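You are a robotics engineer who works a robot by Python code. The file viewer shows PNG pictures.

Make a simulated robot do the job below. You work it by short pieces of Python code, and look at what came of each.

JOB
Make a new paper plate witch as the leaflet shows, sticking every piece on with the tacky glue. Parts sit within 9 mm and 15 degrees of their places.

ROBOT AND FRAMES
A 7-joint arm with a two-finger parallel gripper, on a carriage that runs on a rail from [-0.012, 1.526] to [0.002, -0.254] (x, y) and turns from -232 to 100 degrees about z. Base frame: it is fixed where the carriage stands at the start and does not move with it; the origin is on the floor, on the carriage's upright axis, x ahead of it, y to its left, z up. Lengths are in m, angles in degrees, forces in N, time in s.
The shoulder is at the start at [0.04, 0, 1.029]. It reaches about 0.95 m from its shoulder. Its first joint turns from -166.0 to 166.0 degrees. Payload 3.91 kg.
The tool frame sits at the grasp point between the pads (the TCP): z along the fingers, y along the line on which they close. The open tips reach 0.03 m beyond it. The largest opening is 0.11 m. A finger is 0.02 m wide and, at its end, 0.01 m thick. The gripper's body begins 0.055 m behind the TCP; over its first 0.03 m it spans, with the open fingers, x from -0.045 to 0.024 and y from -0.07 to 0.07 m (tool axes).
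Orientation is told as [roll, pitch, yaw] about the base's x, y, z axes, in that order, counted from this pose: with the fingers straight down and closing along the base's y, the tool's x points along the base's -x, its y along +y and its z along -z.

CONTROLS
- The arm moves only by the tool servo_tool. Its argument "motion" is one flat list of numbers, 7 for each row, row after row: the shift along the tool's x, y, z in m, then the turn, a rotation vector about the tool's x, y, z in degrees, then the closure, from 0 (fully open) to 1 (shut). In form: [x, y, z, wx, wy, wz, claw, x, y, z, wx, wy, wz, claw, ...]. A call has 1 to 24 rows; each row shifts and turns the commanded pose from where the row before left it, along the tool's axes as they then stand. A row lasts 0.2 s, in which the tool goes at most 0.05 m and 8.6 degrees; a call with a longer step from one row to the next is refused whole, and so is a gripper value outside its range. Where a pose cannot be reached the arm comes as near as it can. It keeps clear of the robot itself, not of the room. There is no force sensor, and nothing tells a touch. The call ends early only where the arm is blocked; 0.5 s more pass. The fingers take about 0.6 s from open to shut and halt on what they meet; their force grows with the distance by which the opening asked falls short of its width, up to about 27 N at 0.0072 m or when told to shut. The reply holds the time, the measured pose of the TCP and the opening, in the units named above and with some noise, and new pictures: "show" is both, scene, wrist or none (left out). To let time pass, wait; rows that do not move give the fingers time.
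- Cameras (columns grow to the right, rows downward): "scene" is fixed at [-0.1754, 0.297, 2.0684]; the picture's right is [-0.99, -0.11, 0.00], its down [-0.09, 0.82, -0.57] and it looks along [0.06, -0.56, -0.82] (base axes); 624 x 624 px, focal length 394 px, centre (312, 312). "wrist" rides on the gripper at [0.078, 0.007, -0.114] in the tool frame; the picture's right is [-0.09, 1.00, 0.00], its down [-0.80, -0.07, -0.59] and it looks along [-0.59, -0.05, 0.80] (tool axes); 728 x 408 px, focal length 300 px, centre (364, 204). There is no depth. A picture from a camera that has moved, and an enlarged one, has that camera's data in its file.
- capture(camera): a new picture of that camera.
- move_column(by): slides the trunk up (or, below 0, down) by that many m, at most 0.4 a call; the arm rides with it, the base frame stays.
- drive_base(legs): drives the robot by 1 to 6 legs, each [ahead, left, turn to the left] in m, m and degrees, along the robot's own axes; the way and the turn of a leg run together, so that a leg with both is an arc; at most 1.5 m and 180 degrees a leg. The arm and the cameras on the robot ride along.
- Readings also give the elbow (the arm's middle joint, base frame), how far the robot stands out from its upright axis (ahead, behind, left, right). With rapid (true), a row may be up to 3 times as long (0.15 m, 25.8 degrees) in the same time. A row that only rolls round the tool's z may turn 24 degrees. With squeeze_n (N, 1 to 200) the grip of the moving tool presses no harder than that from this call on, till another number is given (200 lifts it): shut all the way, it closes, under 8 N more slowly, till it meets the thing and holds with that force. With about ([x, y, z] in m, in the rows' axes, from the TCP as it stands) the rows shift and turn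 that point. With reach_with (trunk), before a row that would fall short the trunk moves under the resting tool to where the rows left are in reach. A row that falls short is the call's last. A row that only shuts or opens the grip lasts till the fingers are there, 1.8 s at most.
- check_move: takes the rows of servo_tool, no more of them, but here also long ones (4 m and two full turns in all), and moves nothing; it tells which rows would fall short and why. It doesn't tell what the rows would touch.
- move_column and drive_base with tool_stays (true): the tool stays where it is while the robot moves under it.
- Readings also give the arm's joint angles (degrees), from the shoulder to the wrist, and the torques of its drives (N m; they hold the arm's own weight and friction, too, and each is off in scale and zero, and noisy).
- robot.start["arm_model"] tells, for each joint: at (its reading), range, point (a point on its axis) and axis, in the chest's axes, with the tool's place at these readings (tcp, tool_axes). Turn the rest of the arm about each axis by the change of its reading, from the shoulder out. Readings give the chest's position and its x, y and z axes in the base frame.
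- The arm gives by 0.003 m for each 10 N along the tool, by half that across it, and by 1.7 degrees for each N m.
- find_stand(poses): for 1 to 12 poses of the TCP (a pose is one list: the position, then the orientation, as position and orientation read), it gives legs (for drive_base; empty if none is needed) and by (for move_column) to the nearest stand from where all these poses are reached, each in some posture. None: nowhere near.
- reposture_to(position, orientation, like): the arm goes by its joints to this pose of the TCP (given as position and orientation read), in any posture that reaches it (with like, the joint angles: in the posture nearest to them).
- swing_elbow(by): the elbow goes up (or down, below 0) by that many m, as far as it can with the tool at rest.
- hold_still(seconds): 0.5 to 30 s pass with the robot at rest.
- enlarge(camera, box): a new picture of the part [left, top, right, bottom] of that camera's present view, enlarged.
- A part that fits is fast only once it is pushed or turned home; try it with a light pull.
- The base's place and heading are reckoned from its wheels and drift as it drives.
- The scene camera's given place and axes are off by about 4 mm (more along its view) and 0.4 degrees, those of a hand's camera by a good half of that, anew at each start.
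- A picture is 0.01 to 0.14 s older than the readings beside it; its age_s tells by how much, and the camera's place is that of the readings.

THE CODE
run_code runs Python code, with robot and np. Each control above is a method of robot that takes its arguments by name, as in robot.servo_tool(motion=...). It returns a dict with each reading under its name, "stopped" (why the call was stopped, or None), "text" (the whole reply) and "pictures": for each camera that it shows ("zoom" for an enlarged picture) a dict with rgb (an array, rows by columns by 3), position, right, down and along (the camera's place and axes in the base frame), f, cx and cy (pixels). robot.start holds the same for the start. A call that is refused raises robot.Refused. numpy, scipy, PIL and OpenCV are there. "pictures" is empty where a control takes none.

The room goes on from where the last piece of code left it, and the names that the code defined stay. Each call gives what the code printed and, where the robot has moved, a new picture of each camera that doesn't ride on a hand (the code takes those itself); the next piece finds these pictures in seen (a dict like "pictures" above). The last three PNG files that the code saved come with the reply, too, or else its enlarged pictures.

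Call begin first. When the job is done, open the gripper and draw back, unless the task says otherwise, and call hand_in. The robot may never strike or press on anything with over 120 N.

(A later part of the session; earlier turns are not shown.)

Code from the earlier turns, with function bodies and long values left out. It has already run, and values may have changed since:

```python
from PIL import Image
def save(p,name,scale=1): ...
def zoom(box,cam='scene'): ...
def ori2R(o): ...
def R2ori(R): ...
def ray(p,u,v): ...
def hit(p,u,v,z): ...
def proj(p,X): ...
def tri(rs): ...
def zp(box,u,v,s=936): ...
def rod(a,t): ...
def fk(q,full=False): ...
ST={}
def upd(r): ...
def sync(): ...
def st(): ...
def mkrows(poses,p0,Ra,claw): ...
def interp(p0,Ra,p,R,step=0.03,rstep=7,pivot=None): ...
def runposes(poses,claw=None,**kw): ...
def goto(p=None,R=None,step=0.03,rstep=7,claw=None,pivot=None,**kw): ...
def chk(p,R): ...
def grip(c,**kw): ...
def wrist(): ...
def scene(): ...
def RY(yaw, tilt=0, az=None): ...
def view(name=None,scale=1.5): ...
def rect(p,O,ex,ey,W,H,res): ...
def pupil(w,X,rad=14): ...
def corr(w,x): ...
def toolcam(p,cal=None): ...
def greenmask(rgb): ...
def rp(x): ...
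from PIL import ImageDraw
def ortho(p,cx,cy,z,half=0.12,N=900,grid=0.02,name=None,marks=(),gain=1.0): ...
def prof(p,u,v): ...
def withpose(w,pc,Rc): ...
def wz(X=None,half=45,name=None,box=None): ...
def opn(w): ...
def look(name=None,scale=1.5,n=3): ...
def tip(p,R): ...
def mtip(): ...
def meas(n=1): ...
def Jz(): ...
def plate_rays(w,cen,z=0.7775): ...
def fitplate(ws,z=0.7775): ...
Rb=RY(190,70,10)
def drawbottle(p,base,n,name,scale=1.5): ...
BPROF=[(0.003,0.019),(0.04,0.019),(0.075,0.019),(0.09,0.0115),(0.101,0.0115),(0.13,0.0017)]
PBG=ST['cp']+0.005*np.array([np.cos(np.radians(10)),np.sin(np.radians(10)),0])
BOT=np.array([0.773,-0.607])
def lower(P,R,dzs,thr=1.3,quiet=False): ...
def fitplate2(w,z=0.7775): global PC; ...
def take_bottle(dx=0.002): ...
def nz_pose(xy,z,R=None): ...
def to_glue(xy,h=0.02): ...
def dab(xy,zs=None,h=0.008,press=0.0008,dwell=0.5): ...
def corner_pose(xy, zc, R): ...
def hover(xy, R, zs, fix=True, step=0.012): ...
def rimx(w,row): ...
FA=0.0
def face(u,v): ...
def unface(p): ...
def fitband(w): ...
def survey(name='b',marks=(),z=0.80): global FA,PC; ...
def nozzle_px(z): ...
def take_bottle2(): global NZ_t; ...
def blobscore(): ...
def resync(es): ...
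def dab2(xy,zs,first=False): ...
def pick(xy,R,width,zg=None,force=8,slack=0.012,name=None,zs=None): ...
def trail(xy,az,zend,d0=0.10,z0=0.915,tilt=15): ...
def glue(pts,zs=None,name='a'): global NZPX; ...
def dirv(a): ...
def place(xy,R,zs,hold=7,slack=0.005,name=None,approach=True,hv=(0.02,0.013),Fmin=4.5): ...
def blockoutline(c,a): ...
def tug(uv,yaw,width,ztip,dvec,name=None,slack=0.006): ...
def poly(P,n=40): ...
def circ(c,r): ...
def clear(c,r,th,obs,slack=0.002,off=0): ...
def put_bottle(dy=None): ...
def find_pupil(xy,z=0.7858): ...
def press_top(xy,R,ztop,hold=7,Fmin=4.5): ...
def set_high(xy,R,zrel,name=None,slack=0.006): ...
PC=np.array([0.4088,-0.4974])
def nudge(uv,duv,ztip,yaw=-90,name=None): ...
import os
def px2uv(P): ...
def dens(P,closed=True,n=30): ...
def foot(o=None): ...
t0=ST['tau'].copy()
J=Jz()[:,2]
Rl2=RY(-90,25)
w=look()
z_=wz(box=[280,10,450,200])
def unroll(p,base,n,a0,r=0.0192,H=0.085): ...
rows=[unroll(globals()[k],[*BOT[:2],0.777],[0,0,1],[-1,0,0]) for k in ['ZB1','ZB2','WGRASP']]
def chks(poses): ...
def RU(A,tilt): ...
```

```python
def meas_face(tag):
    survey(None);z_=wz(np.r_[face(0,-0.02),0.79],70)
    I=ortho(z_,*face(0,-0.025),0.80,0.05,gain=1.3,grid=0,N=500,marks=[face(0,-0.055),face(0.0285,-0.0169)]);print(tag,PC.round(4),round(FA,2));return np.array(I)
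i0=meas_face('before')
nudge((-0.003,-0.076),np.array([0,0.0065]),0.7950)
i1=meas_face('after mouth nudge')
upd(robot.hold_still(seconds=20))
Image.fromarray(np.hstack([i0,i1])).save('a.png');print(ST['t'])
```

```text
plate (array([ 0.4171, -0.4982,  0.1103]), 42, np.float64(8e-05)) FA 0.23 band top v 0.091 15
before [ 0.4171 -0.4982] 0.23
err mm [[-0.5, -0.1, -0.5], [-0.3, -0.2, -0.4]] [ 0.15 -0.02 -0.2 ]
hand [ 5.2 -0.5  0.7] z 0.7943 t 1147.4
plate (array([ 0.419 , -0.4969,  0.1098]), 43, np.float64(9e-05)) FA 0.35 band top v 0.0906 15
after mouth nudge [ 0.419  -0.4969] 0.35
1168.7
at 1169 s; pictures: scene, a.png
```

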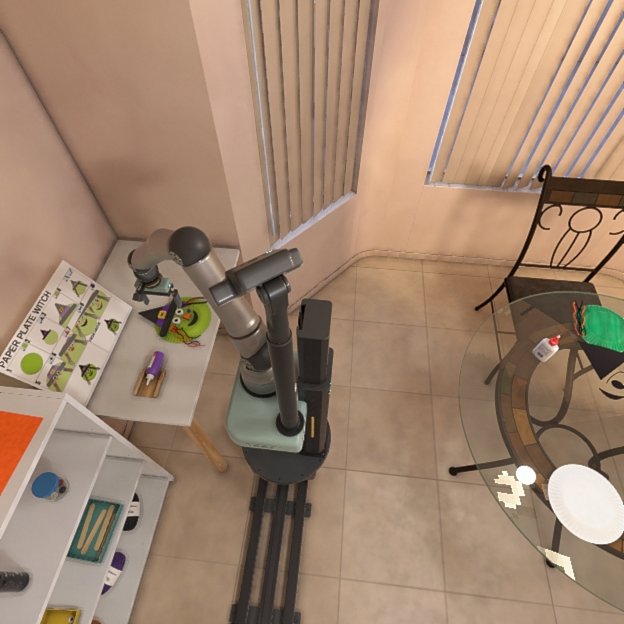

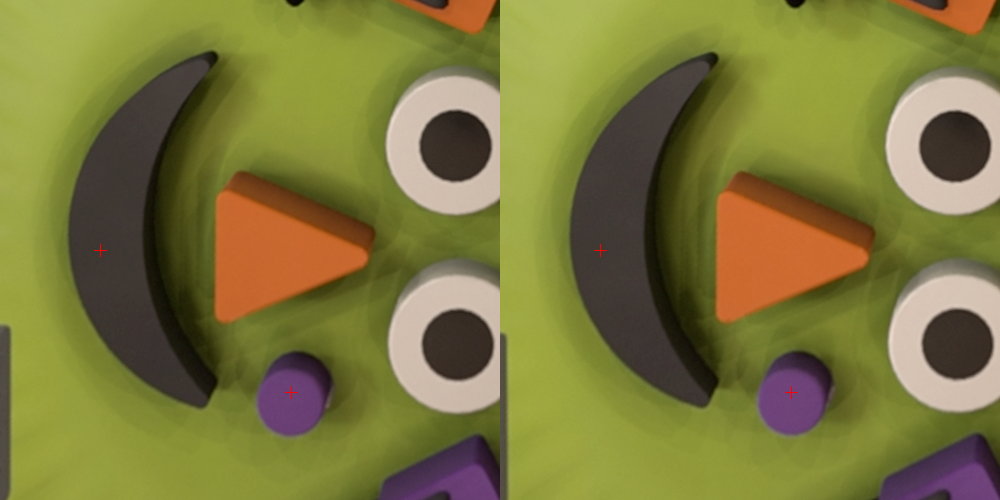

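```python
nudge((-0.003,-0.075),np.array([0,0.008]),0.7950)
i2=meas_face('after mouth nudge 2')
goto([0.43,-0.50,0.90],RY(-35),rstep=8.3,claw=opn(0.018))
tug((0.0322,-0.0178),22,0.0135,0.7955,(-0.004,0.0),name='b',slack=0.005)
goto([0.43,-0.50,0.92],RY(-35),rstep=8.3)
i3=meas_face('after wart tug')
Image.fromarray(np.hstack([i2,i3])).save('a.png')
```

```text
err mm [[0.1, 0.5, 0.4], [-1.1, 0.4, -0.1]] [ 0.01 -0.11  0.01]
hand [ 7.6  0.2 -0.3] z 0.7961 t 1177.1
plate (array([ 0.4232, -0.4971,  0.1103]), 45, np.float64(9e-05)) FA 0.09 band top v 0.0911 15
after mouth nudge 2 [ 0.4232 -0.4971] 0.09
err mm [[1.1, 1.0, -0.5], [1.1, 0.4, -0.5]] [-0.2   0.05  0.14]
open 0.0133 0.0133 hand moved [-2.4  0.2  2.8] plate moved [-1.9  0.1] slip [-0.7  1.8] t 1187.2
plate (array([ 0.4234, -0.498 ,  0.1101]), 40, np.float64(8e-05)) FA 0.09 band top v 0.0908 15
after wart tug [ 0.4234 -0.498 ] 0.09
at 1195 s; pictures: scene, b.png, a.png
```

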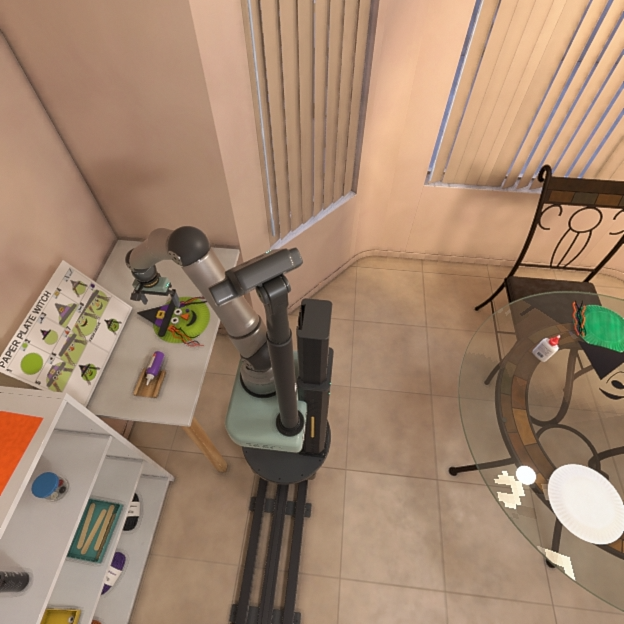

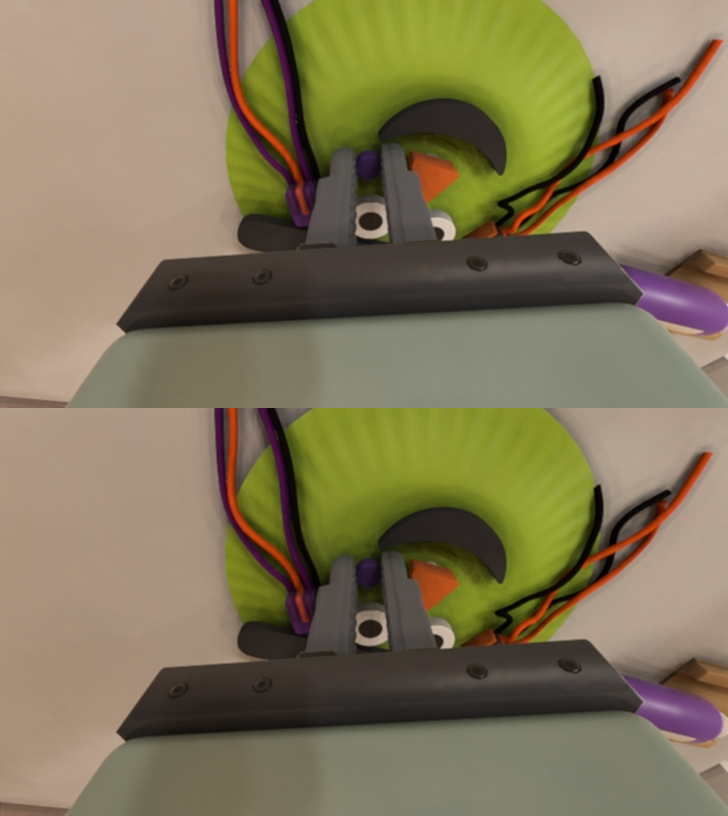

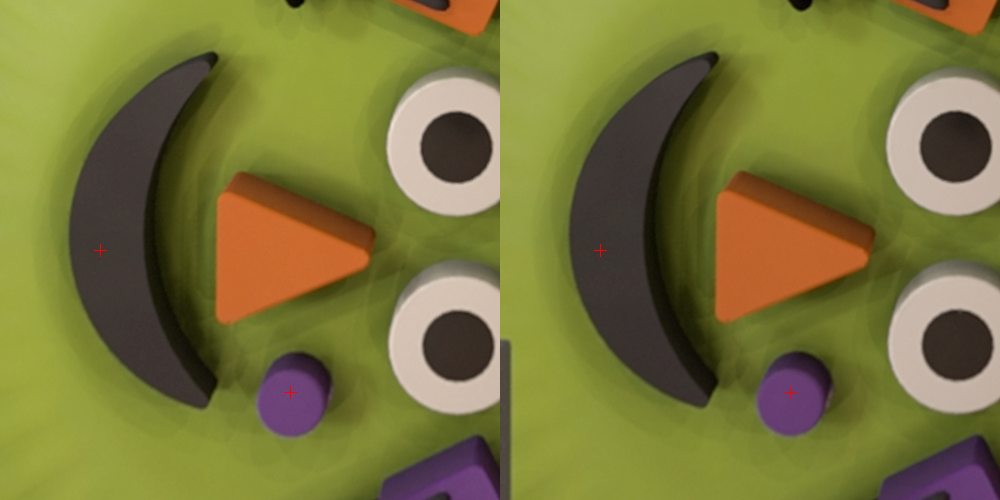

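```python
AX=np.array([0.4508,-0.291,0.7995])
PL=AX-0.022*Rl2[:,2]
goto([0.45,-0.33,0.94],RY(-90,10),claw=opn(0.062),squeeze_n=200,step=0.035,rstep=7)
goto(PL+[0,0,0.07],Rl2,step=0.025)
goto(PL+[0,0,0.03],Rl2,step=0.015);w=look('a');print(mtip());st()
z_=wz(box=[260,0,480,230]);save(z_,'b.png',1.3)
```

```text
[ 0.4525 -0.2968  0.8218]
t 1198.3 p [ 0.4525 -0.2846  0.8489] ori [ -0.2 -25.1 -89.9] open 0.0627 q [-12.2  29.9  -4.3 123.8 -39.6  37.2 132.6] err [ 1.7 -2.9 -0.5] 0.21
at 1198 s; pictures: scene, a.png, b.png
```

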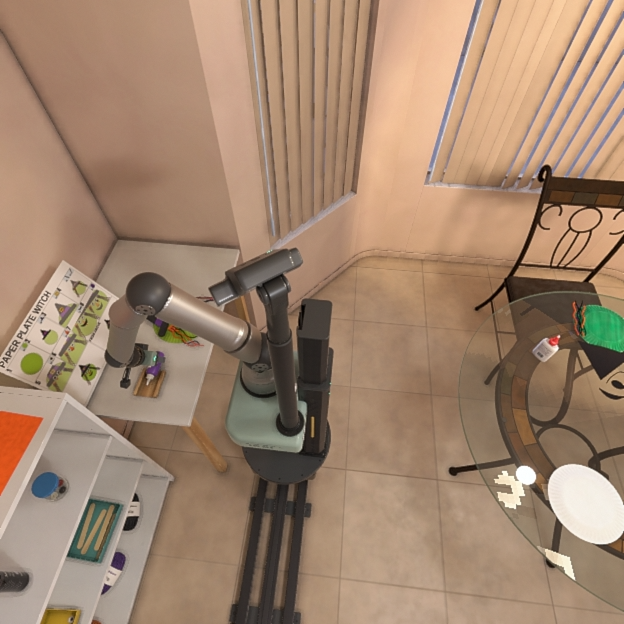

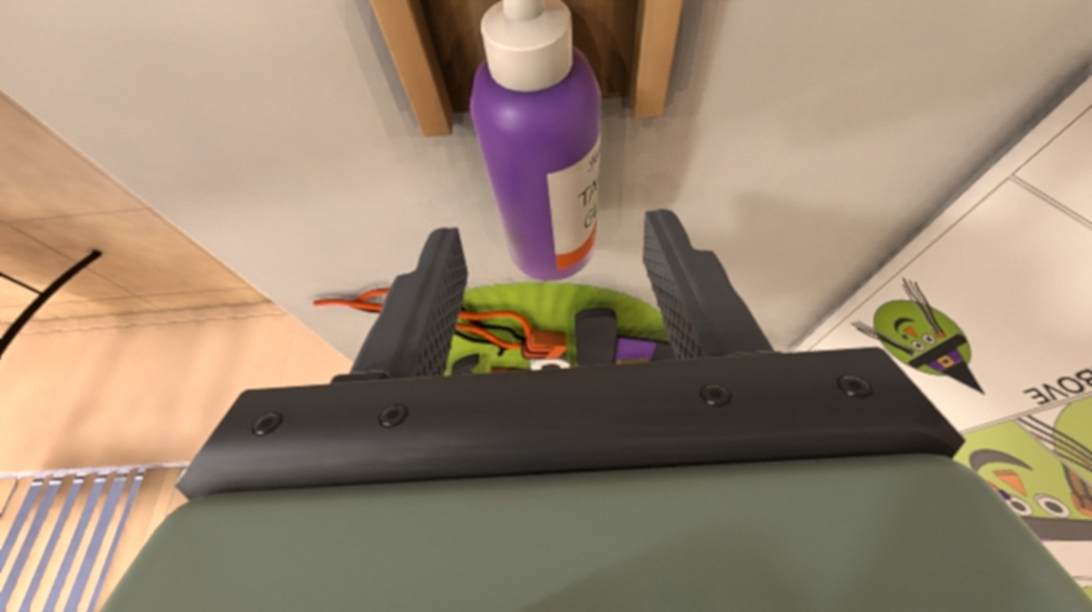

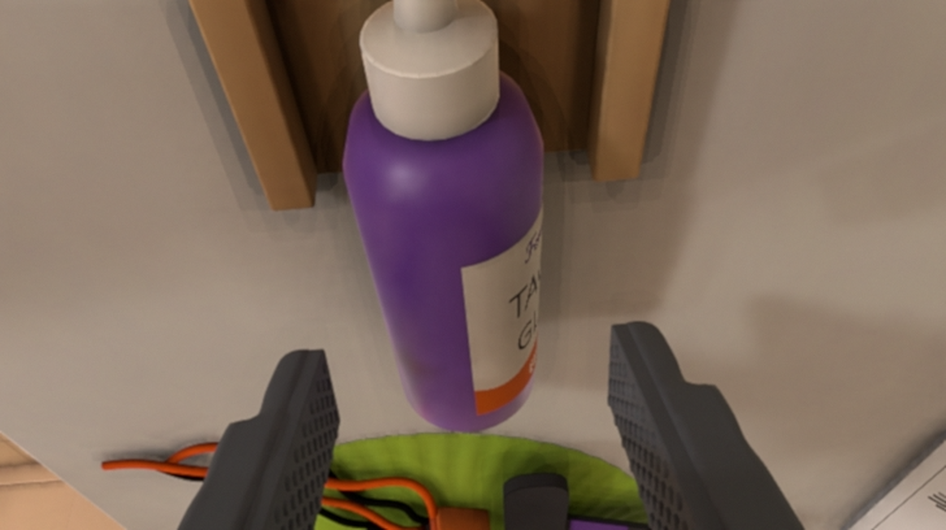

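```python
goto(PL+[0,0,0.012],Rl2,step=0.008);goto(PL,Rl2,step=0.005);meas();print(mtip())
grip(opn(0.046));grip(1.0,squeeze_n=6);upd(robot.hold_still(seconds=0.6));wg=look();print('open',ST['open'],mtip())
assert 0.035<ST['open']<0.040
goto(PL+[0,0,0.015],Rl2,step=0.005);goto(PL+[0,0,0.06],Rl2,step=0.012);w=look();print('open',ST['open'])
b_t=wg['tR'].T@(np.array([0.451,-0.331,0.7965])-wg['tp']);n_t=wg['tR'].T@np.array([0,np.cos(0.05),np.sin(0.05)]);print(b_t,n_t)
drawbottle(w,w['tp']+w['tR']@b_t,w['tR']@n_t,'a')
WHB=w
z_=wz(box=[250,0,490,230]);ZHB=z_;drawbottle(z_,w['tp']+w['tR']@b_t,w['tR']@n_t,'b')
```

```text
[ 0.4497 -0.2959  0.7936]
open 0.0371 [ 0.4509 -0.2957  0.7931]
open 0.0371
[-0.0334  0.0001  0.0419] [ 0.8833 -0.0002 -0.4687]
at 1205 s; pictures: scene, a.png, b.png
```

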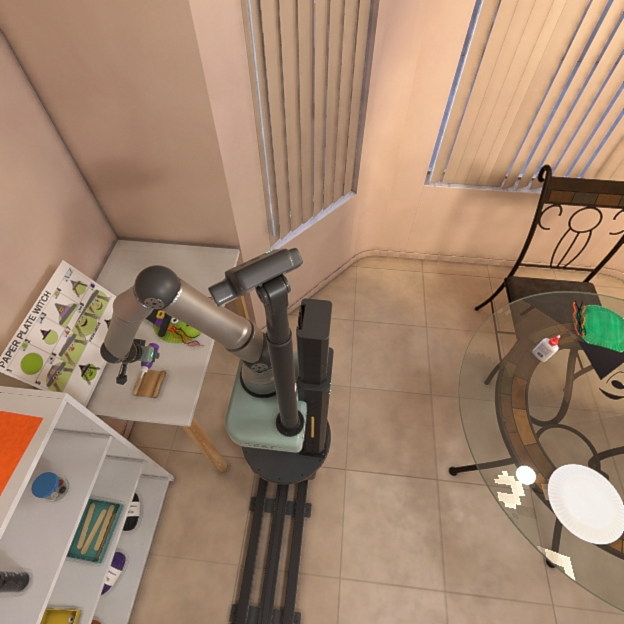

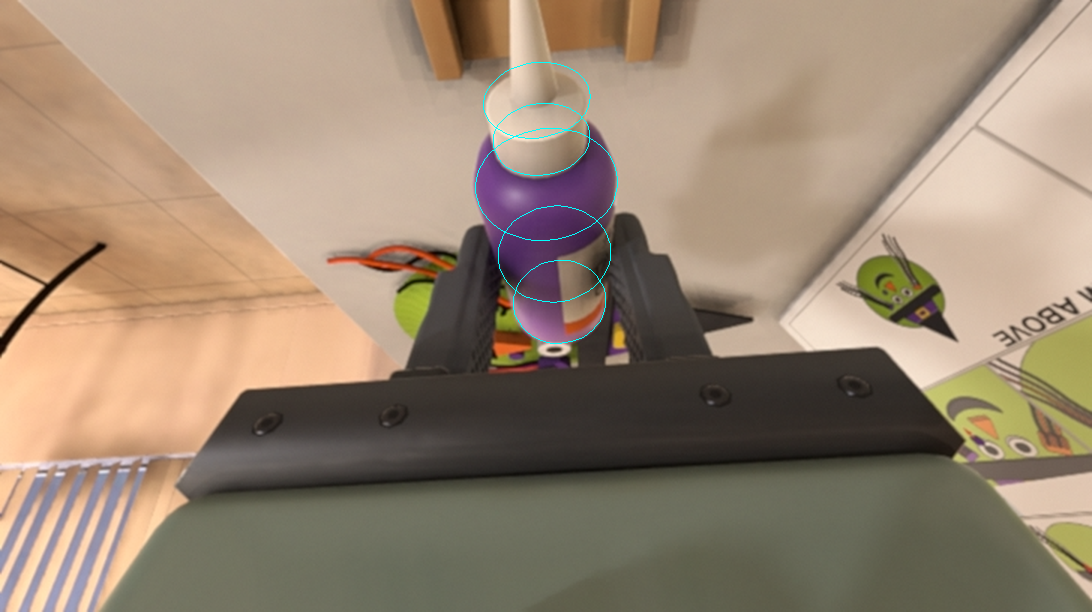

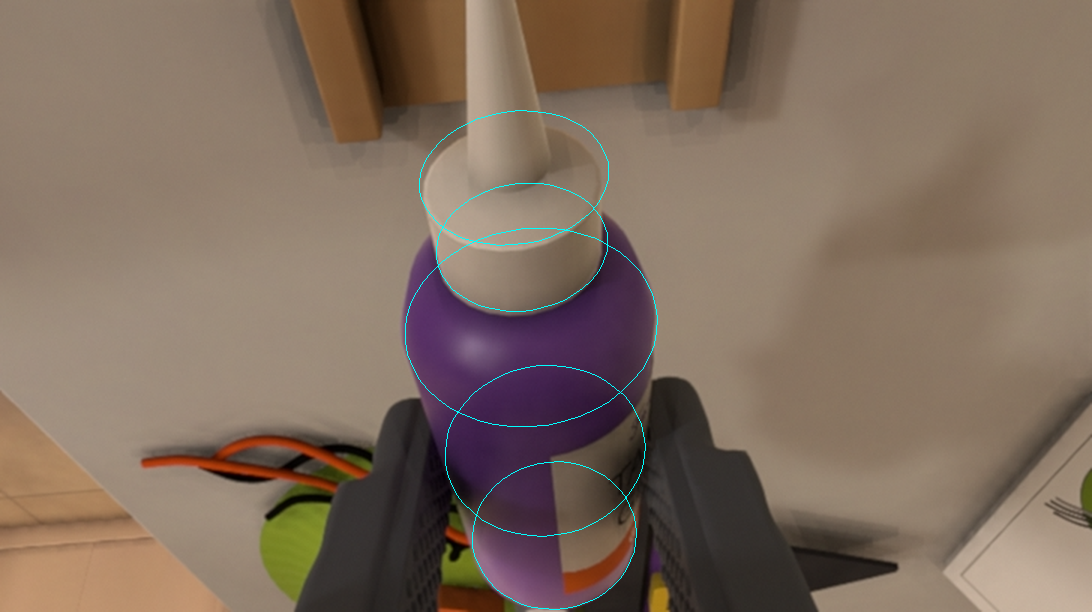

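```python
S=np.array([0.59,-0.71]);A1=-70;R1=RU(A1,62)
print('axis',(R1@n_t).round(3))
P1=np.array([*S,0.7775])-R1@b_t;print(P1)
for p,R in [([0.45,-0.30,0.96],Rl2),([0.47,-0.45,0.98],RU(45,0)),([0.52,-0.58,0.99],RU(0,35)),([0.55,-0.64,0.95],RU(A1/2,55)),(P1+[0,0,0.07],R1)]:
    goto(p,R,step=0.02,rstep=5);st()
w=look();drawbottle(w,w['tp']+w['tR']@b_t,w['tR']@n_t,'a')
save(zoom([90,210,260,380],'scene'),'b.png',1.3)
```

```text
axis [ 0.    -0.001  1.   ]
[ 0.5828 -0.69    0.8267]
t 1206.1 p [ 0.4499 -0.3008  0.9619] ori [ -0.2 -25.1 -89.9] open 0.0371 q [ -7.5  15.5  -1.5 121.7 -32.5  50.5 118.6] err [-0.1 -0.8  1.9] 0.21
t 1208.9 p [ 0.4695 -0.4509  0.9817] ori [   0.    -0.1 -134.9] open 0.0371 q [ 17.2  19.4  -8.3 108.1   3.4  52.7 107.7] err [-0.5 -0.9  1.7] 0.14
t 1211.8 p [ 0.5188 -0.5806  0.9909] ori [ -0.4  34.7 179.7] open 0.0371 q [ 40.3  23.4  -1.8 106.9  48.1  31.7 100.6] err [-1.2 -0.6  0.9] 0.45
t 1214.0 p [ 0.5515 -0.6405  0.9508] ori [ -0.   54.9 145.1] open 0.0371 q [ 20.6  32.3 -20.9 113.3 154.3  21.7  31.1] err [ 1.5 -0.5  0.8] 0.14
t 1216.2 p [ 0.5837 -0.6904  0.8954] ori [  0.   62.  110.3] open 0.0371 q [-11.6  68.5 -62.1  97.  164.9   4.4  82. ] err [ 0.9 -0.4 -1.3] 0.3
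at 1216 s; pictures: scene, a.png, b.png
```

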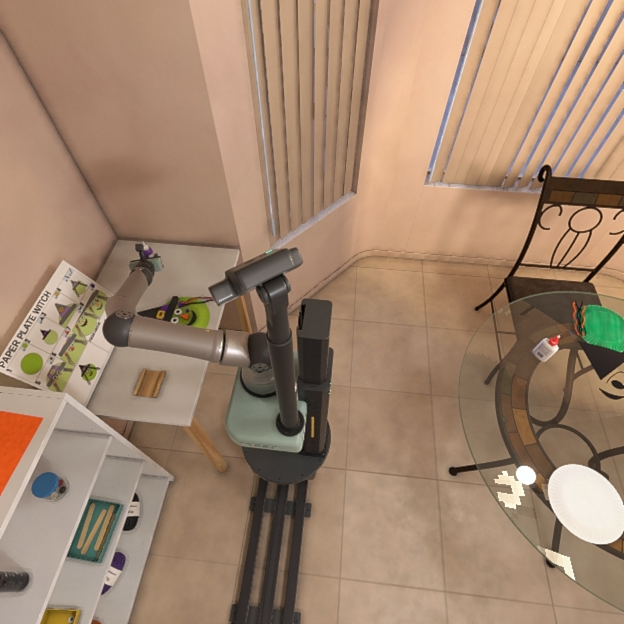

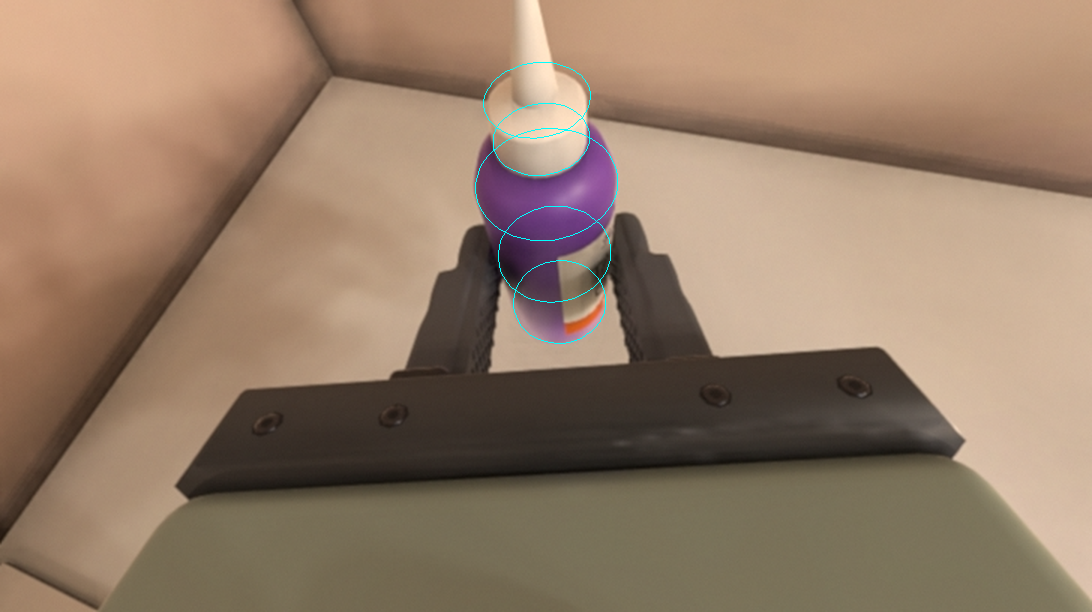

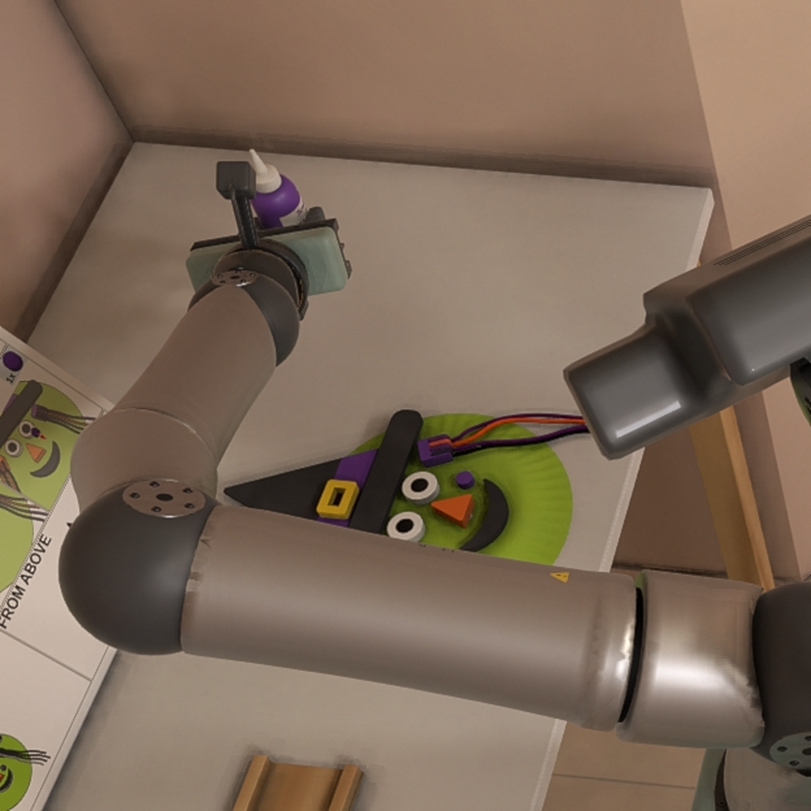

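```python
print(ST['r']['elbow'])
def basez(): return (ST['mp']+ST['mR']@b_t).round(4),(ST['mR']@n_t).round(3)
for dz in (0.04,0.02,0.012):
    goto(P1+[0,0,dz],R1,step=0.01);meas();print(dz,basez(),ST['q'],ST['r']['elbow'])
goto(P1+[0,0,0.008],R1,step=0.004);meas();t0=ST['tau'].copy();J=Jz()[:,2];print(basez(),J.round(3))
for dz in (0.006,0.0045,0.003,0.0015,0,-0.0015,-0.003):
    goto(P1+[0,0,dz],R1,step=0.002);w=look();d=(ST['tau']-t0)[1:4];F=-(d@J[1:4])/(J[1:4]@J[1:4]);print(dz,basez(),round(F,1))
    if F>1.8: break
drawbottle(w,w['tp']+w['tR']@b_t,w['tR']@n_t,'a');st()
```

```text
[0.3999, -0.2197, 1.1531]
0.04 (array([ 0.5886, -0.7097,  0.8174]), array([-0.   , -0.001,  1.   ])) [-12.1  73.4 -63.   96.6 160.8   6.2  90.6] [0.4124, -0.2115, 1.1214]
0.02 (array([ 0.5902, -0.7102,  0.7974]), array([ 0.001, -0.001,  1.   ])) [-12.3  76.7 -63.6  95.9 158.1   7.1  96.2] [0.4122, -0.2134, 1.0982]
0.012 (array([ 0.5902, -0.7104,  0.7902]), array([ 0.   , -0.001,  1.   ])) [-12.6  78.1 -64.2  95.7 155.1   7.5 100.6] [0.4141, -0.2091, 1.0914]
Traceback (most recent call last):
  File "code125", line 5, in <module>
    goto(P1+[0,0,0.008],R1,step=0.004);meas();t0=ST['tau'].copy();J=Jz()[:,2];print(basez(),J.round(3))
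                                                                    ~~^^
  File "code28", line 3, in Jz
    p,R,pts,axs=fk(ST['q'],True);return np.array([np.cross(axs[i],p-pts[i]) for i in range(7)])
                ~~^^^^^^^^^^^^^^
  File "code7", line 10, in fk
    pts.append(R@PT[i]+t);axs.append(R@AX[i])
                                     ~^~~~~~
ValueError: matmul: Input operand 1 does not have enough dimensions (has 0, gufunc core with signature (n?,k),(k,m?)->(n?,m?) requires 1)
at 1220 s; pictures: scene
```

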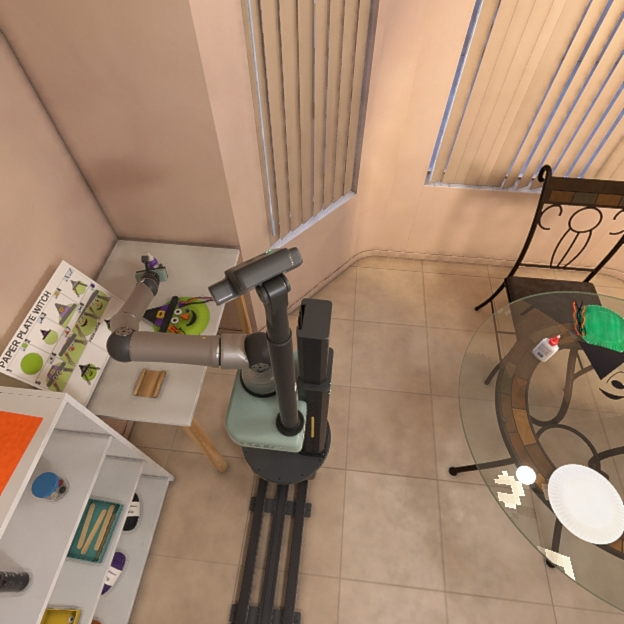

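```python
AX=np.array(robot.start['arm_model']['axis'],float);AX/=np.linalg.norm(AX,axis=1)[:,None]
print(fk(ST['q'])[0]+ST['chest'],ST['p'])
meas();t0=ST['tau'].copy();J=Jz()[:,2];print(basez(),J.round(3))
for dz in (0.006,0.0045,0.003,0.0015,0,-0.0015,-0.003):
    goto(P1+[0,0,dz],R1,step=0.002);w=look();d=(ST['tau']-t0)[1:4];F=-(d@J[1:4])/(J[1:4]@J[1:4]);print(dz,basez(),round(F,1))
    if F>1.8: break
drawbottle(w,w['tp']+w['tR']@b_t,w['tR']@n_t,'a');st()
```

```text
[ 0.5834 -0.6895  0.8352] [ 0.5829 -0.6889  0.8358]
(array([ 0.5891, -0.7097,  0.786 ]), array([ 0.001, -0.   ,  1.   ])) [-0.    -0.432 -0.533 -0.103  0.025 -0.05  -0.   ]
0.006 (array([ 0.5878, -0.7105,  0.7832]), array([ 0.002, -0.   ,  1.   ])) 0.6
0.0045 (array([ 0.5902, -0.7101,  0.7809]), array([ 0.001, -0.   ,  1.   ])) -0.4
0.003 (array([ 0.5889, -0.7101,  0.78  ]), array([ 0.002, -0.   ,  1.   ])) 0.1
0.0015 (array([ 0.5889, -0.7101,  0.7799]), array([0.001, 0.   , 1.   ])) 2.5
t 1221.8 p [ 0.5821 -0.6895  0.8287] ori [  0.1  62.  110.3] open 0.0371 q [-13.3  81.9 -66.2  95.2 146.8   8.9 112.7] err [-0.7  0.5  0.5] 0.22
at 1222 s; pictures: scene, a.png
```

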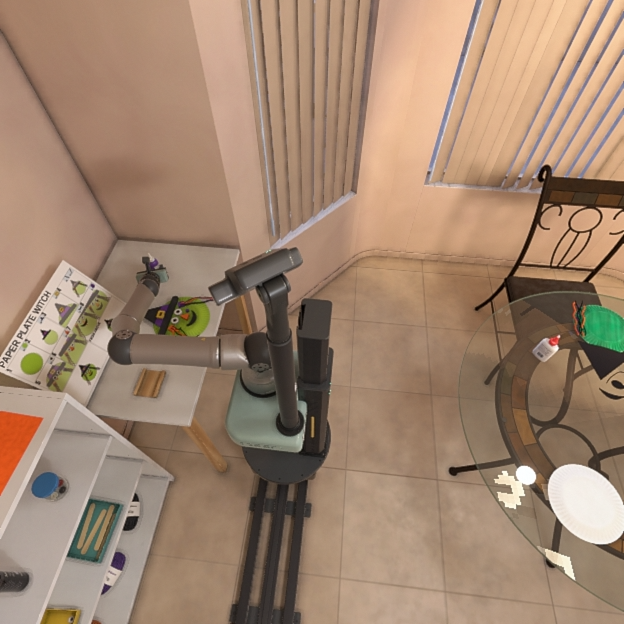

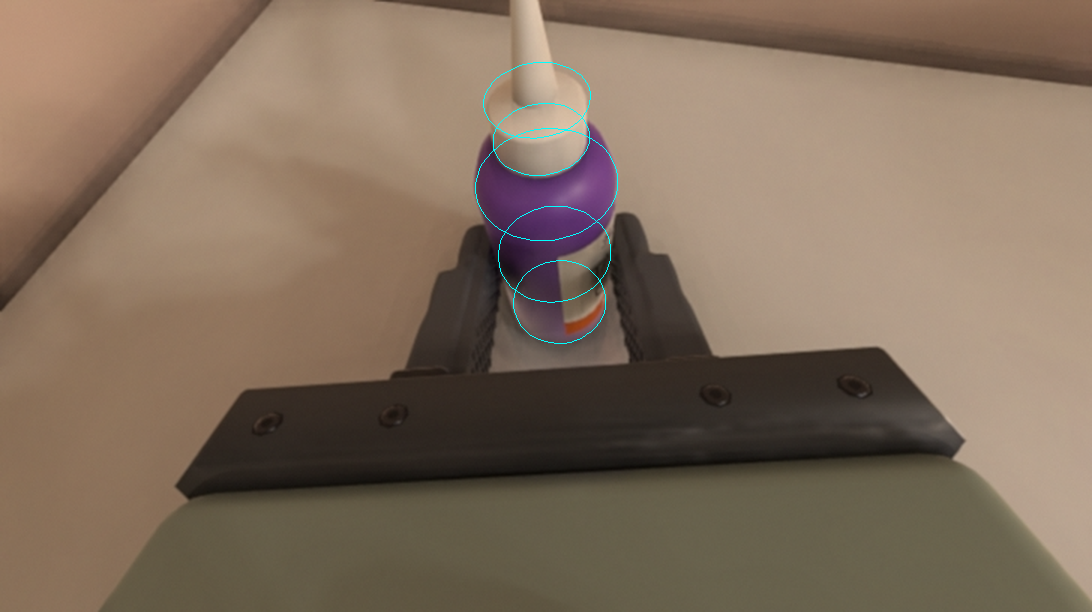

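```python
grip(opn(0.041));upd(robot.hold_still(seconds=0.6));print(ST['open']);grip(opn(0.075));upd(robot.hold_still(seconds=0.6));print(ST['open'])
assert ST['open']>0.07
w=look();drawbottle(w,w['tp']+w['tR']@b_t,w['tR']@n_t,'a');SB=w['tp']+w['tR']@b_t
goto(ST['cp']-0.07*R1[:,2]+[0,0,0.01],R1,step=0.01,squeeze_n=200);w=look();drawbottle(w,SB,[0,0,1],'b');st();print(SB)
z_=wz(box=[260,20,480,240]);Image.fromarray(unroll(z_,SB,[0,0,1],[-1,0,0])).save('c.png');WS1=z_
```

```text
0.0415
0.0751
t 1226.3 p [ 0.5609 -0.6334  0.87  ] ori [  0.1  62.1 110.4] open 0.0751 q [-22.8  76.  -68.4 106.2 145.9   9.1 111.7] err [-0.7 -1.5 -1. ] 0.33
[ 0.5891 -0.7098  0.7789]
at 1226 s; pictures: scene, a.png, b.png, c.png
```

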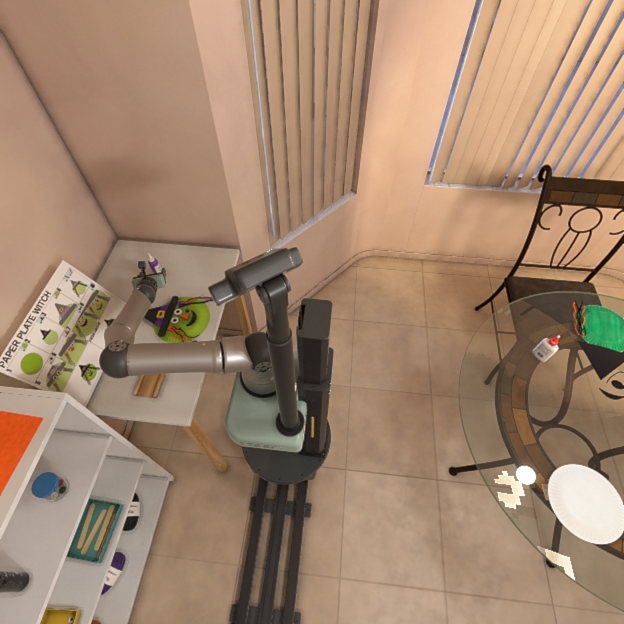

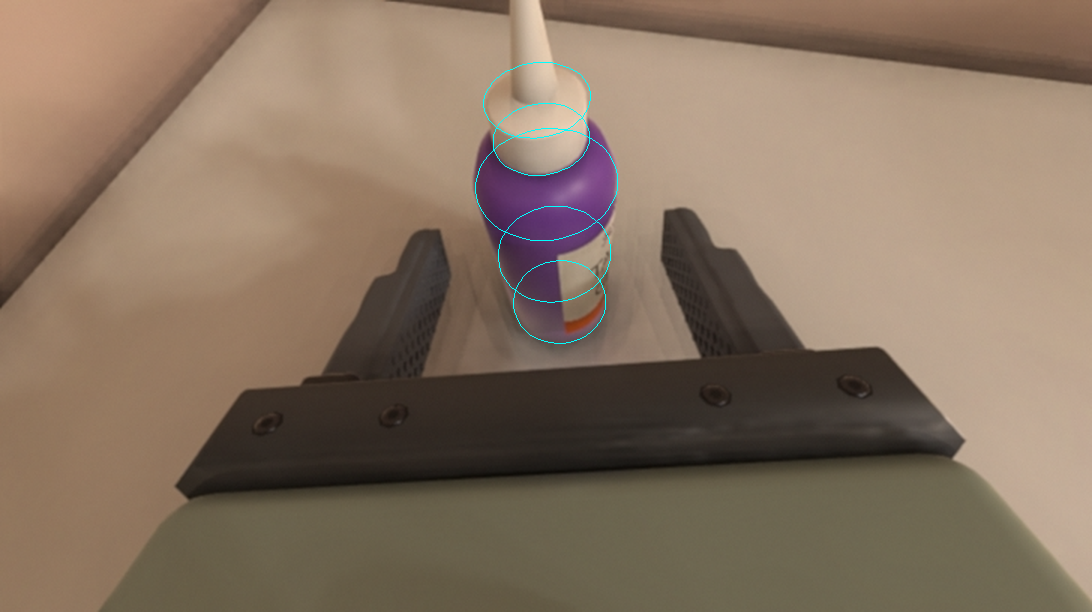

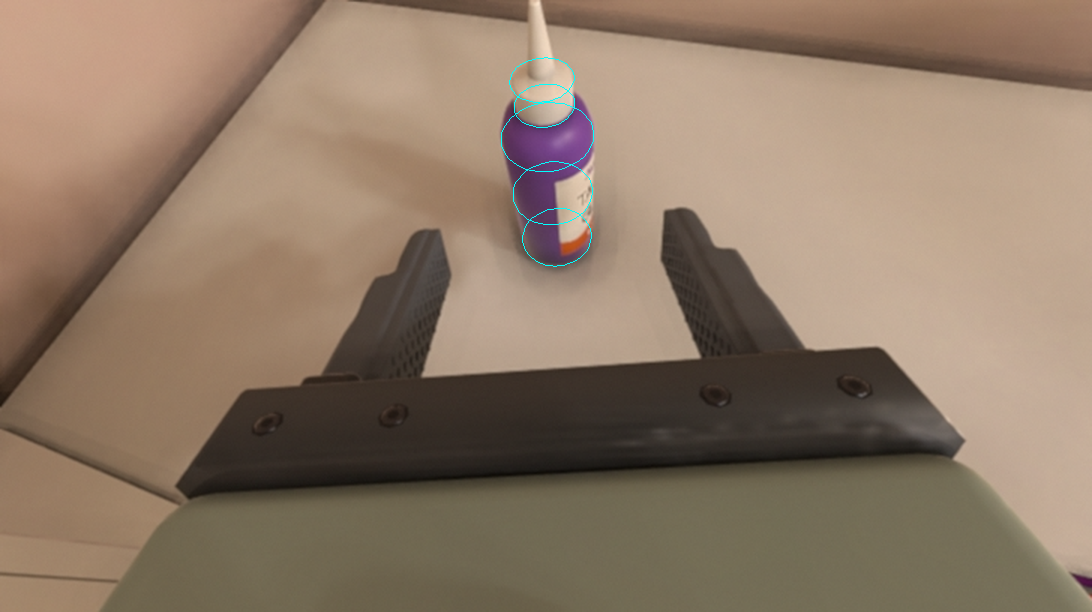

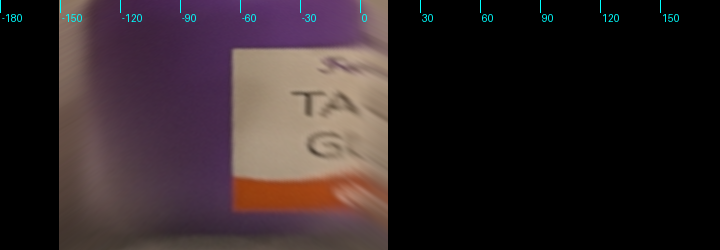

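```python
def side(A,tilt,back,up,c=None):
    c=SB if c is None else c
    R=RU(A,tilt);return np.array([c[0],c[1],0.8275])-(0.022+back)*R[:,2]+[0,0,up],R
for a in [(-55,60,0.075,0.06),(-35,60,0.075,0.07),(-12,65,0.075,0.06),(12,70,0.075,0.04)]:
    p,R=side(*a);goto(p,R,step=0.02,rstep=5);st();print(ST['r']['elbow'])
w=look();drawbottle(w,SB,[0,0,1],'a')
z_=wz(box=[260,20,480,260]);Image.fromarray(unroll(z_,SB,[0,0,1],[-1,0,0])).save('c.png')
```

```text
t 1227.5 p [ 0.5417 -0.6416  0.9375] ori [  0.6  59.8 125.5] open 0.0751 q [-22.5  71.4 -78.  114.5 139.1  32.2 104.1] err [ 0.8 -0.7  1.5] 0.36
[0.3911, -0.1548, 1.1436]
t 1229.0 p [ 0.5207 -0.6623  0.9463] ori [  0.   59.7 145.3] open 0.0751 q [-13.2  72.7 -81.7 117.1 141.4  62.3  88.2] err [ 0.4 -0.7  0.3] 0.42
[0.4055, -0.212, 1.1361]
t 1230.4 p [ 0.5031 -0.6907  0.9271] ori [ -0.8  65.1 167.4] open 0.0751 q [  3.5  75.  -76.5 110.5 143.7  90.3  70.7] err [-0.   0.8 -1.4] 0.37
[0.4079, -0.3159, 1.121]
t 1231.9 p [ 0.4993 -0.7293  0.9002] ori [  -0.9   70.3 -168.6] open 0.0751 q [ 26.7  70.9 -58.2  88.8 126.5 101.3  53.2] err [-0.7 -0.6 -0.5] 0.49
[0.3549, -0.4506, 1.136]
at 1232 s; pictures: scene, a.png, c.png
```

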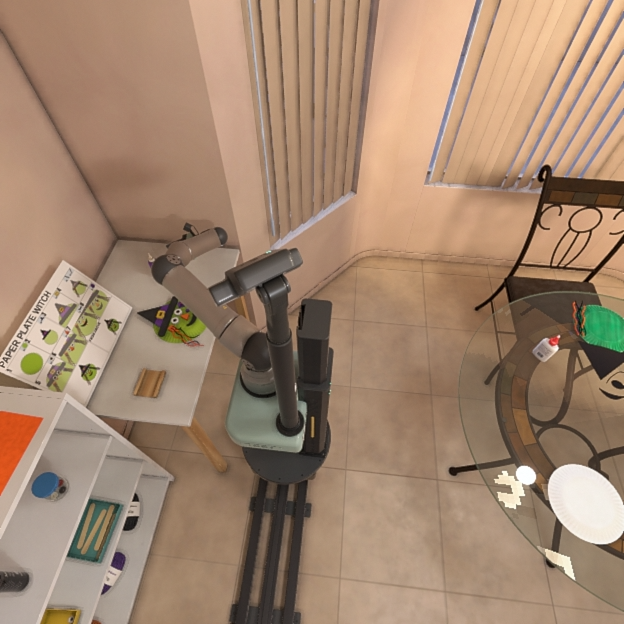

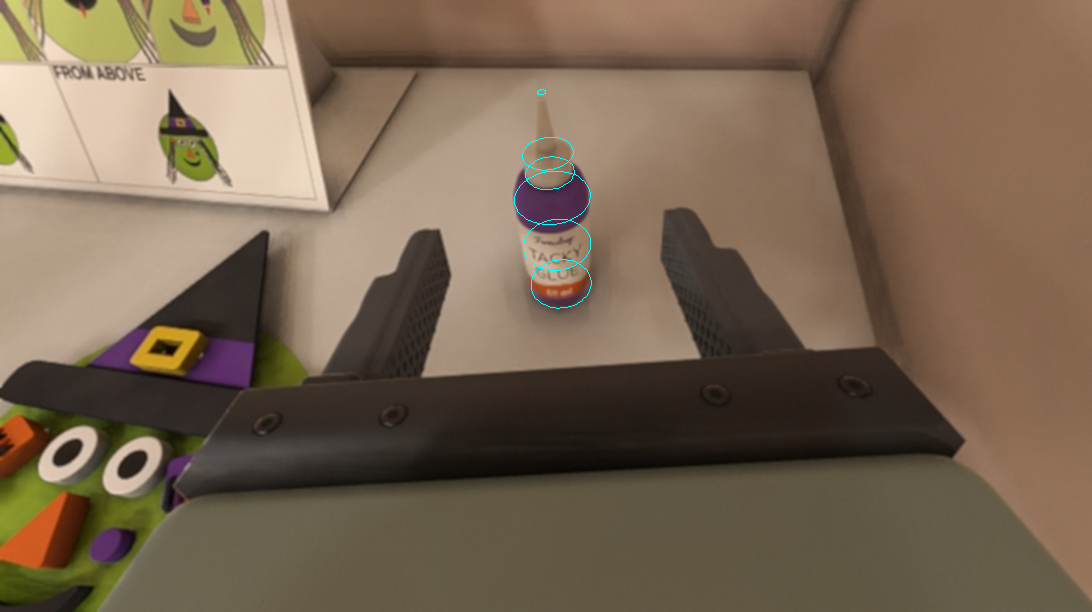

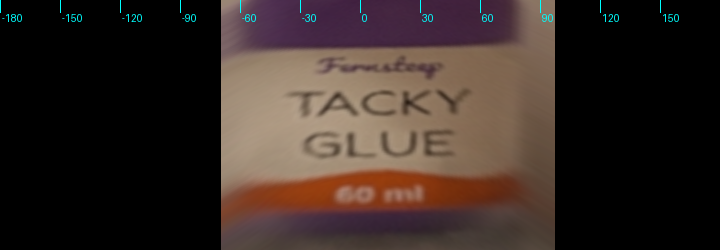

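```python
print((fk(ST['q'],True)[2]+ST['chest']).round(3))
R2=RU(12,70)
goto(*side(12,70,0.05,0.005),step=0.012);goto(*side(12,70,0.0,0.0),step=0.008);w=look();drawbottle(w,SB,[0,0,1],'a');st()
grip(opn(0.046));grip(1.0,squeeze_n=6);upd(robot.hold_still(seconds=0.6));wg=look();print('open',ST['open'])
assert 0.035<ST['open']<0.040
b_t=wg['tR'].T@(SB-wg['tp']);n_t=wg['tR'].T@np.array([0,0,1.]);PG2=wg['tp'].copy();print(b_t,n_t,PG2)
P2=ST['cp'].copy();goto(P2+[0,0,0.012],step=0.004);goto(P2+[0,0,0.05],step=0.012);w=look();drawbottle(w,w['tp']+w['tR']@b_t,w['tR']@n_t,'b');st()
PF=np.array([*BOT[:2],SB[2]])-Rb@b_t;print(PF,PBG,chks([([0.64,-0.66,0.885],Rb),(PF+[0,0,0.03],Rb),(PF,Rb)]))
```

```text
[[ 0.043 -0.258  0.87 ]
 [ 0.043 -0.258  1.03 ]
 [ 0.139 -0.306  1.067]
 [ 0.355 -0.451  1.135]
 [ 0.363 -0.563  1.092]
 [ 0.311 -0.77   0.971]
 [ 0.376 -0.756  0.948]]
t 1235.1 p [ 0.5672 -0.715   0.8351] ori [  -1.1   70.2 -168.9] open 0.0751 q [ 25.5  77.1 -51.8  80.3 131.6  91.9  53.2] err [-1.7 -0.9  0.1] 0.45
open 0.0377
[-0.0445 -0.0005  0.0402] [ 0.9405 -0.0062 -0.3398] [ 0.5671 -0.7154  0.8344]
t 1239.7 p [ 0.5689 -0.7152  0.8848] ori [  -1.    70.  -168.8] open 0.0377 q [ 23.7  72.6 -54.9  82.4 129.5  92.8  56.6] err [ 0.  -1.1 -0.2] 0.37
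[ 0.7509 -0.6114  0.8345] [ 0.7534 -0.6119  0.8359] every row is in reach
at 1240 s; pictures: scene, a.png, b.png
```

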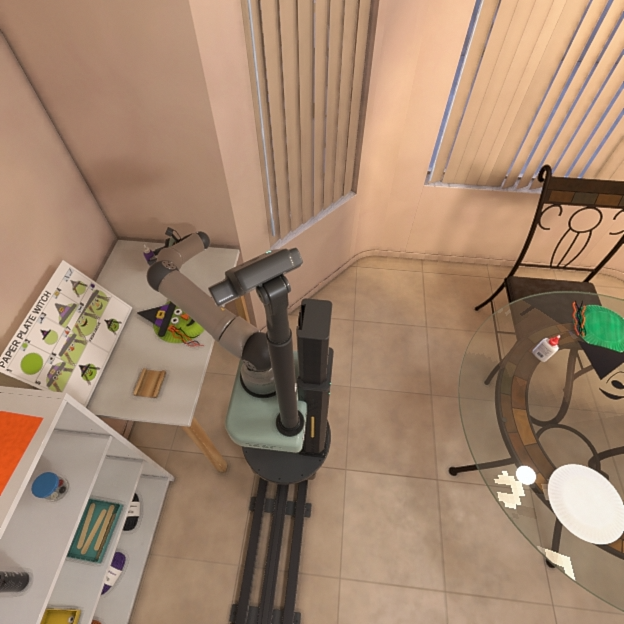

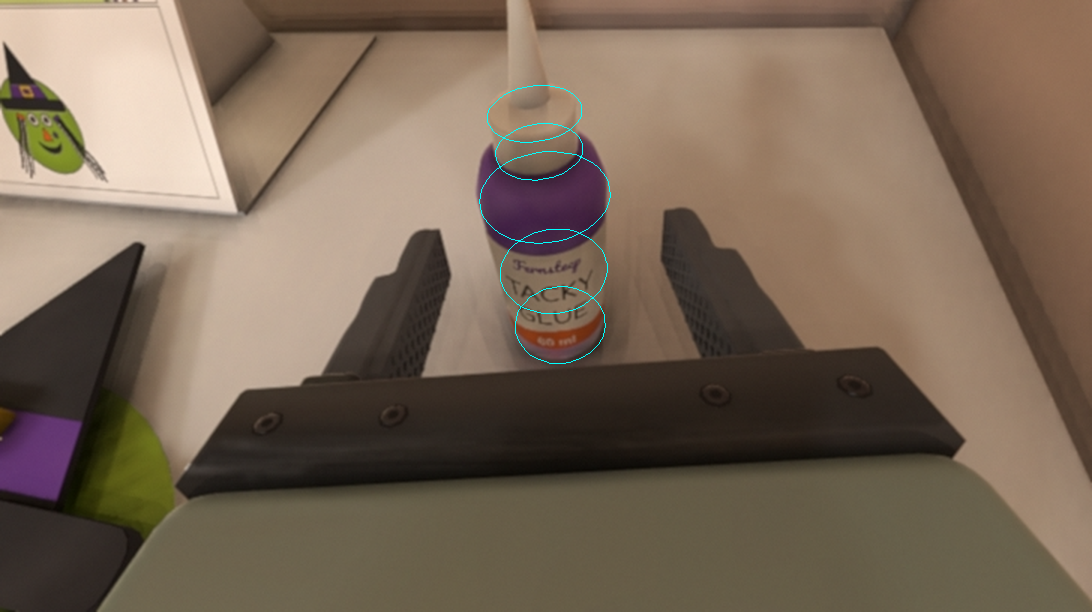

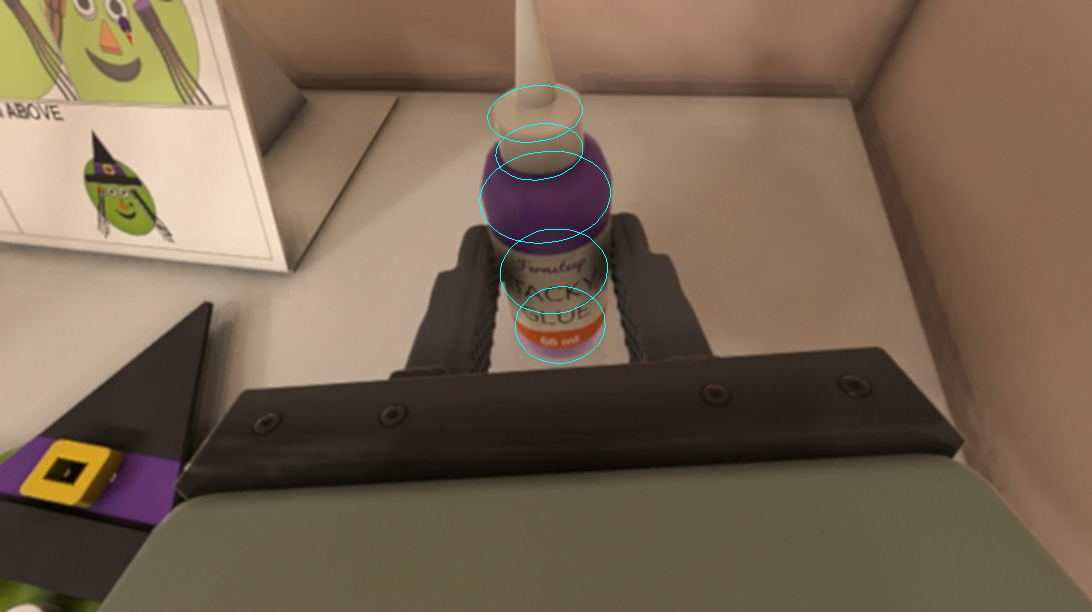

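```python
goto([0.64,-0.66,0.885],Rb,step=0.015,rstep=4);st();print(ST['r']['elbow'])
goto([0.71,-0.625,0.875],Rb,step=0.012);st();print(ST['r']['elbow'])
goto(PF+[0,0,0.03],Rb,step=0.01);meas();st();print(ST['r']['elbow'],basez())
goto(PF+[0,0,0.014],Rb,step=0.006);meas();print(basez())
goto(PF+[0,0,0.008],Rb,step=0.004);meas();t0=ST['tau'].copy();J=Jz()[:,2];print(basez(),J.round(3))
for dz in (0.006,0.0045,0.003,0.0015,0,-0.0015,-0.003,-0.0045):
    goto(PF+[0,0,dz],Rb,step=0.002);w=look();d=(ST['tau']-t0)[1:4];F=-(d@J[1:4])/(J[1:4]@J[1:4]);print(dz,basez(),round(F,1))
    if F>1.8: break
drawbottle(w,w['tp']+w['tR']@b_t,w['tR']@n_t,'a');st()
```

```text
t 1241.3 p [ 0.6407 -0.6595  0.8836] ori [  -0.2   69.9 -170.2] open 0.0377 q [ 15.5  71.  -52.4  83.7 133.2  83.1  57.9] err [ 0.7  0.5 -1.4] 0.12
[0.3864, -0.3825, 1.1328]
t 1243.1 p [ 0.7109 -0.6243  0.8744] ori [  -0.2   69.9 -170.1] open 0.0377 q [ 11.9  73.6 -50.8  75.9 136.1  74.5  61.9] err [ 0.9  0.7 -0.6] 0.15
[0.3963, -0.3665, 1.115]
t 1244.5 p [ 0.7499 -0.6108  0.8622] ori [  -0.2   69.9 -170.1] open 0.0377 q [ 11.6  76.3 -49.7  68.6 137.   69.1  64.7] err [-1.   0.6 -2.3] 0.15
[0.4042, -0.3615, 1.0946] (array([ 0.7709, -0.6066,  0.8065]), array([0.003, 0.006, 1.   ]))
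(array([ 0.7721, -0.6073,  0.7911]), array([0.001, 0.005, 1.   ]))
(array([ 0.7722, -0.6072,  0.7851]), array([0.003, 0.006, 1.   ])) [-0.    -0.769 -0.187 -0.285  0.16   0.087 -0.   ]
0.006 (array([ 0.7723, -0.6081,  0.783 ]), array([0.002, 0.006, 1.   ])) 0.3
0.0045 (array([ 0.772 , -0.6081,  0.7804]), array([0.002, 0.006, 1.   ])) 0.2
0.003 (array([ 0.7721, -0.6084,  0.7792]), array([0.003, 0.005, 1.   ])) 0.1
0.0015 (array([ 0.7723, -0.606 ,  0.7785]), array([0.   , 0.006, 1.   ])) 0.5
0 (array([ 0.7724, -0.606 ,  0.7785]), array([-0.001,  0.006,  1.   ])) 2.9
t 1248.8 p [ 0.7512 -0.6102  0.8346] ori [   0.    70.1 -170. ] open 0.0377 q [ 12.7  78.7 -47.8  67.  138.2  68.3  62.5] err [0.3 1.2 0.1] 0.1
at 1249 s; pictures: scene, a.png
```

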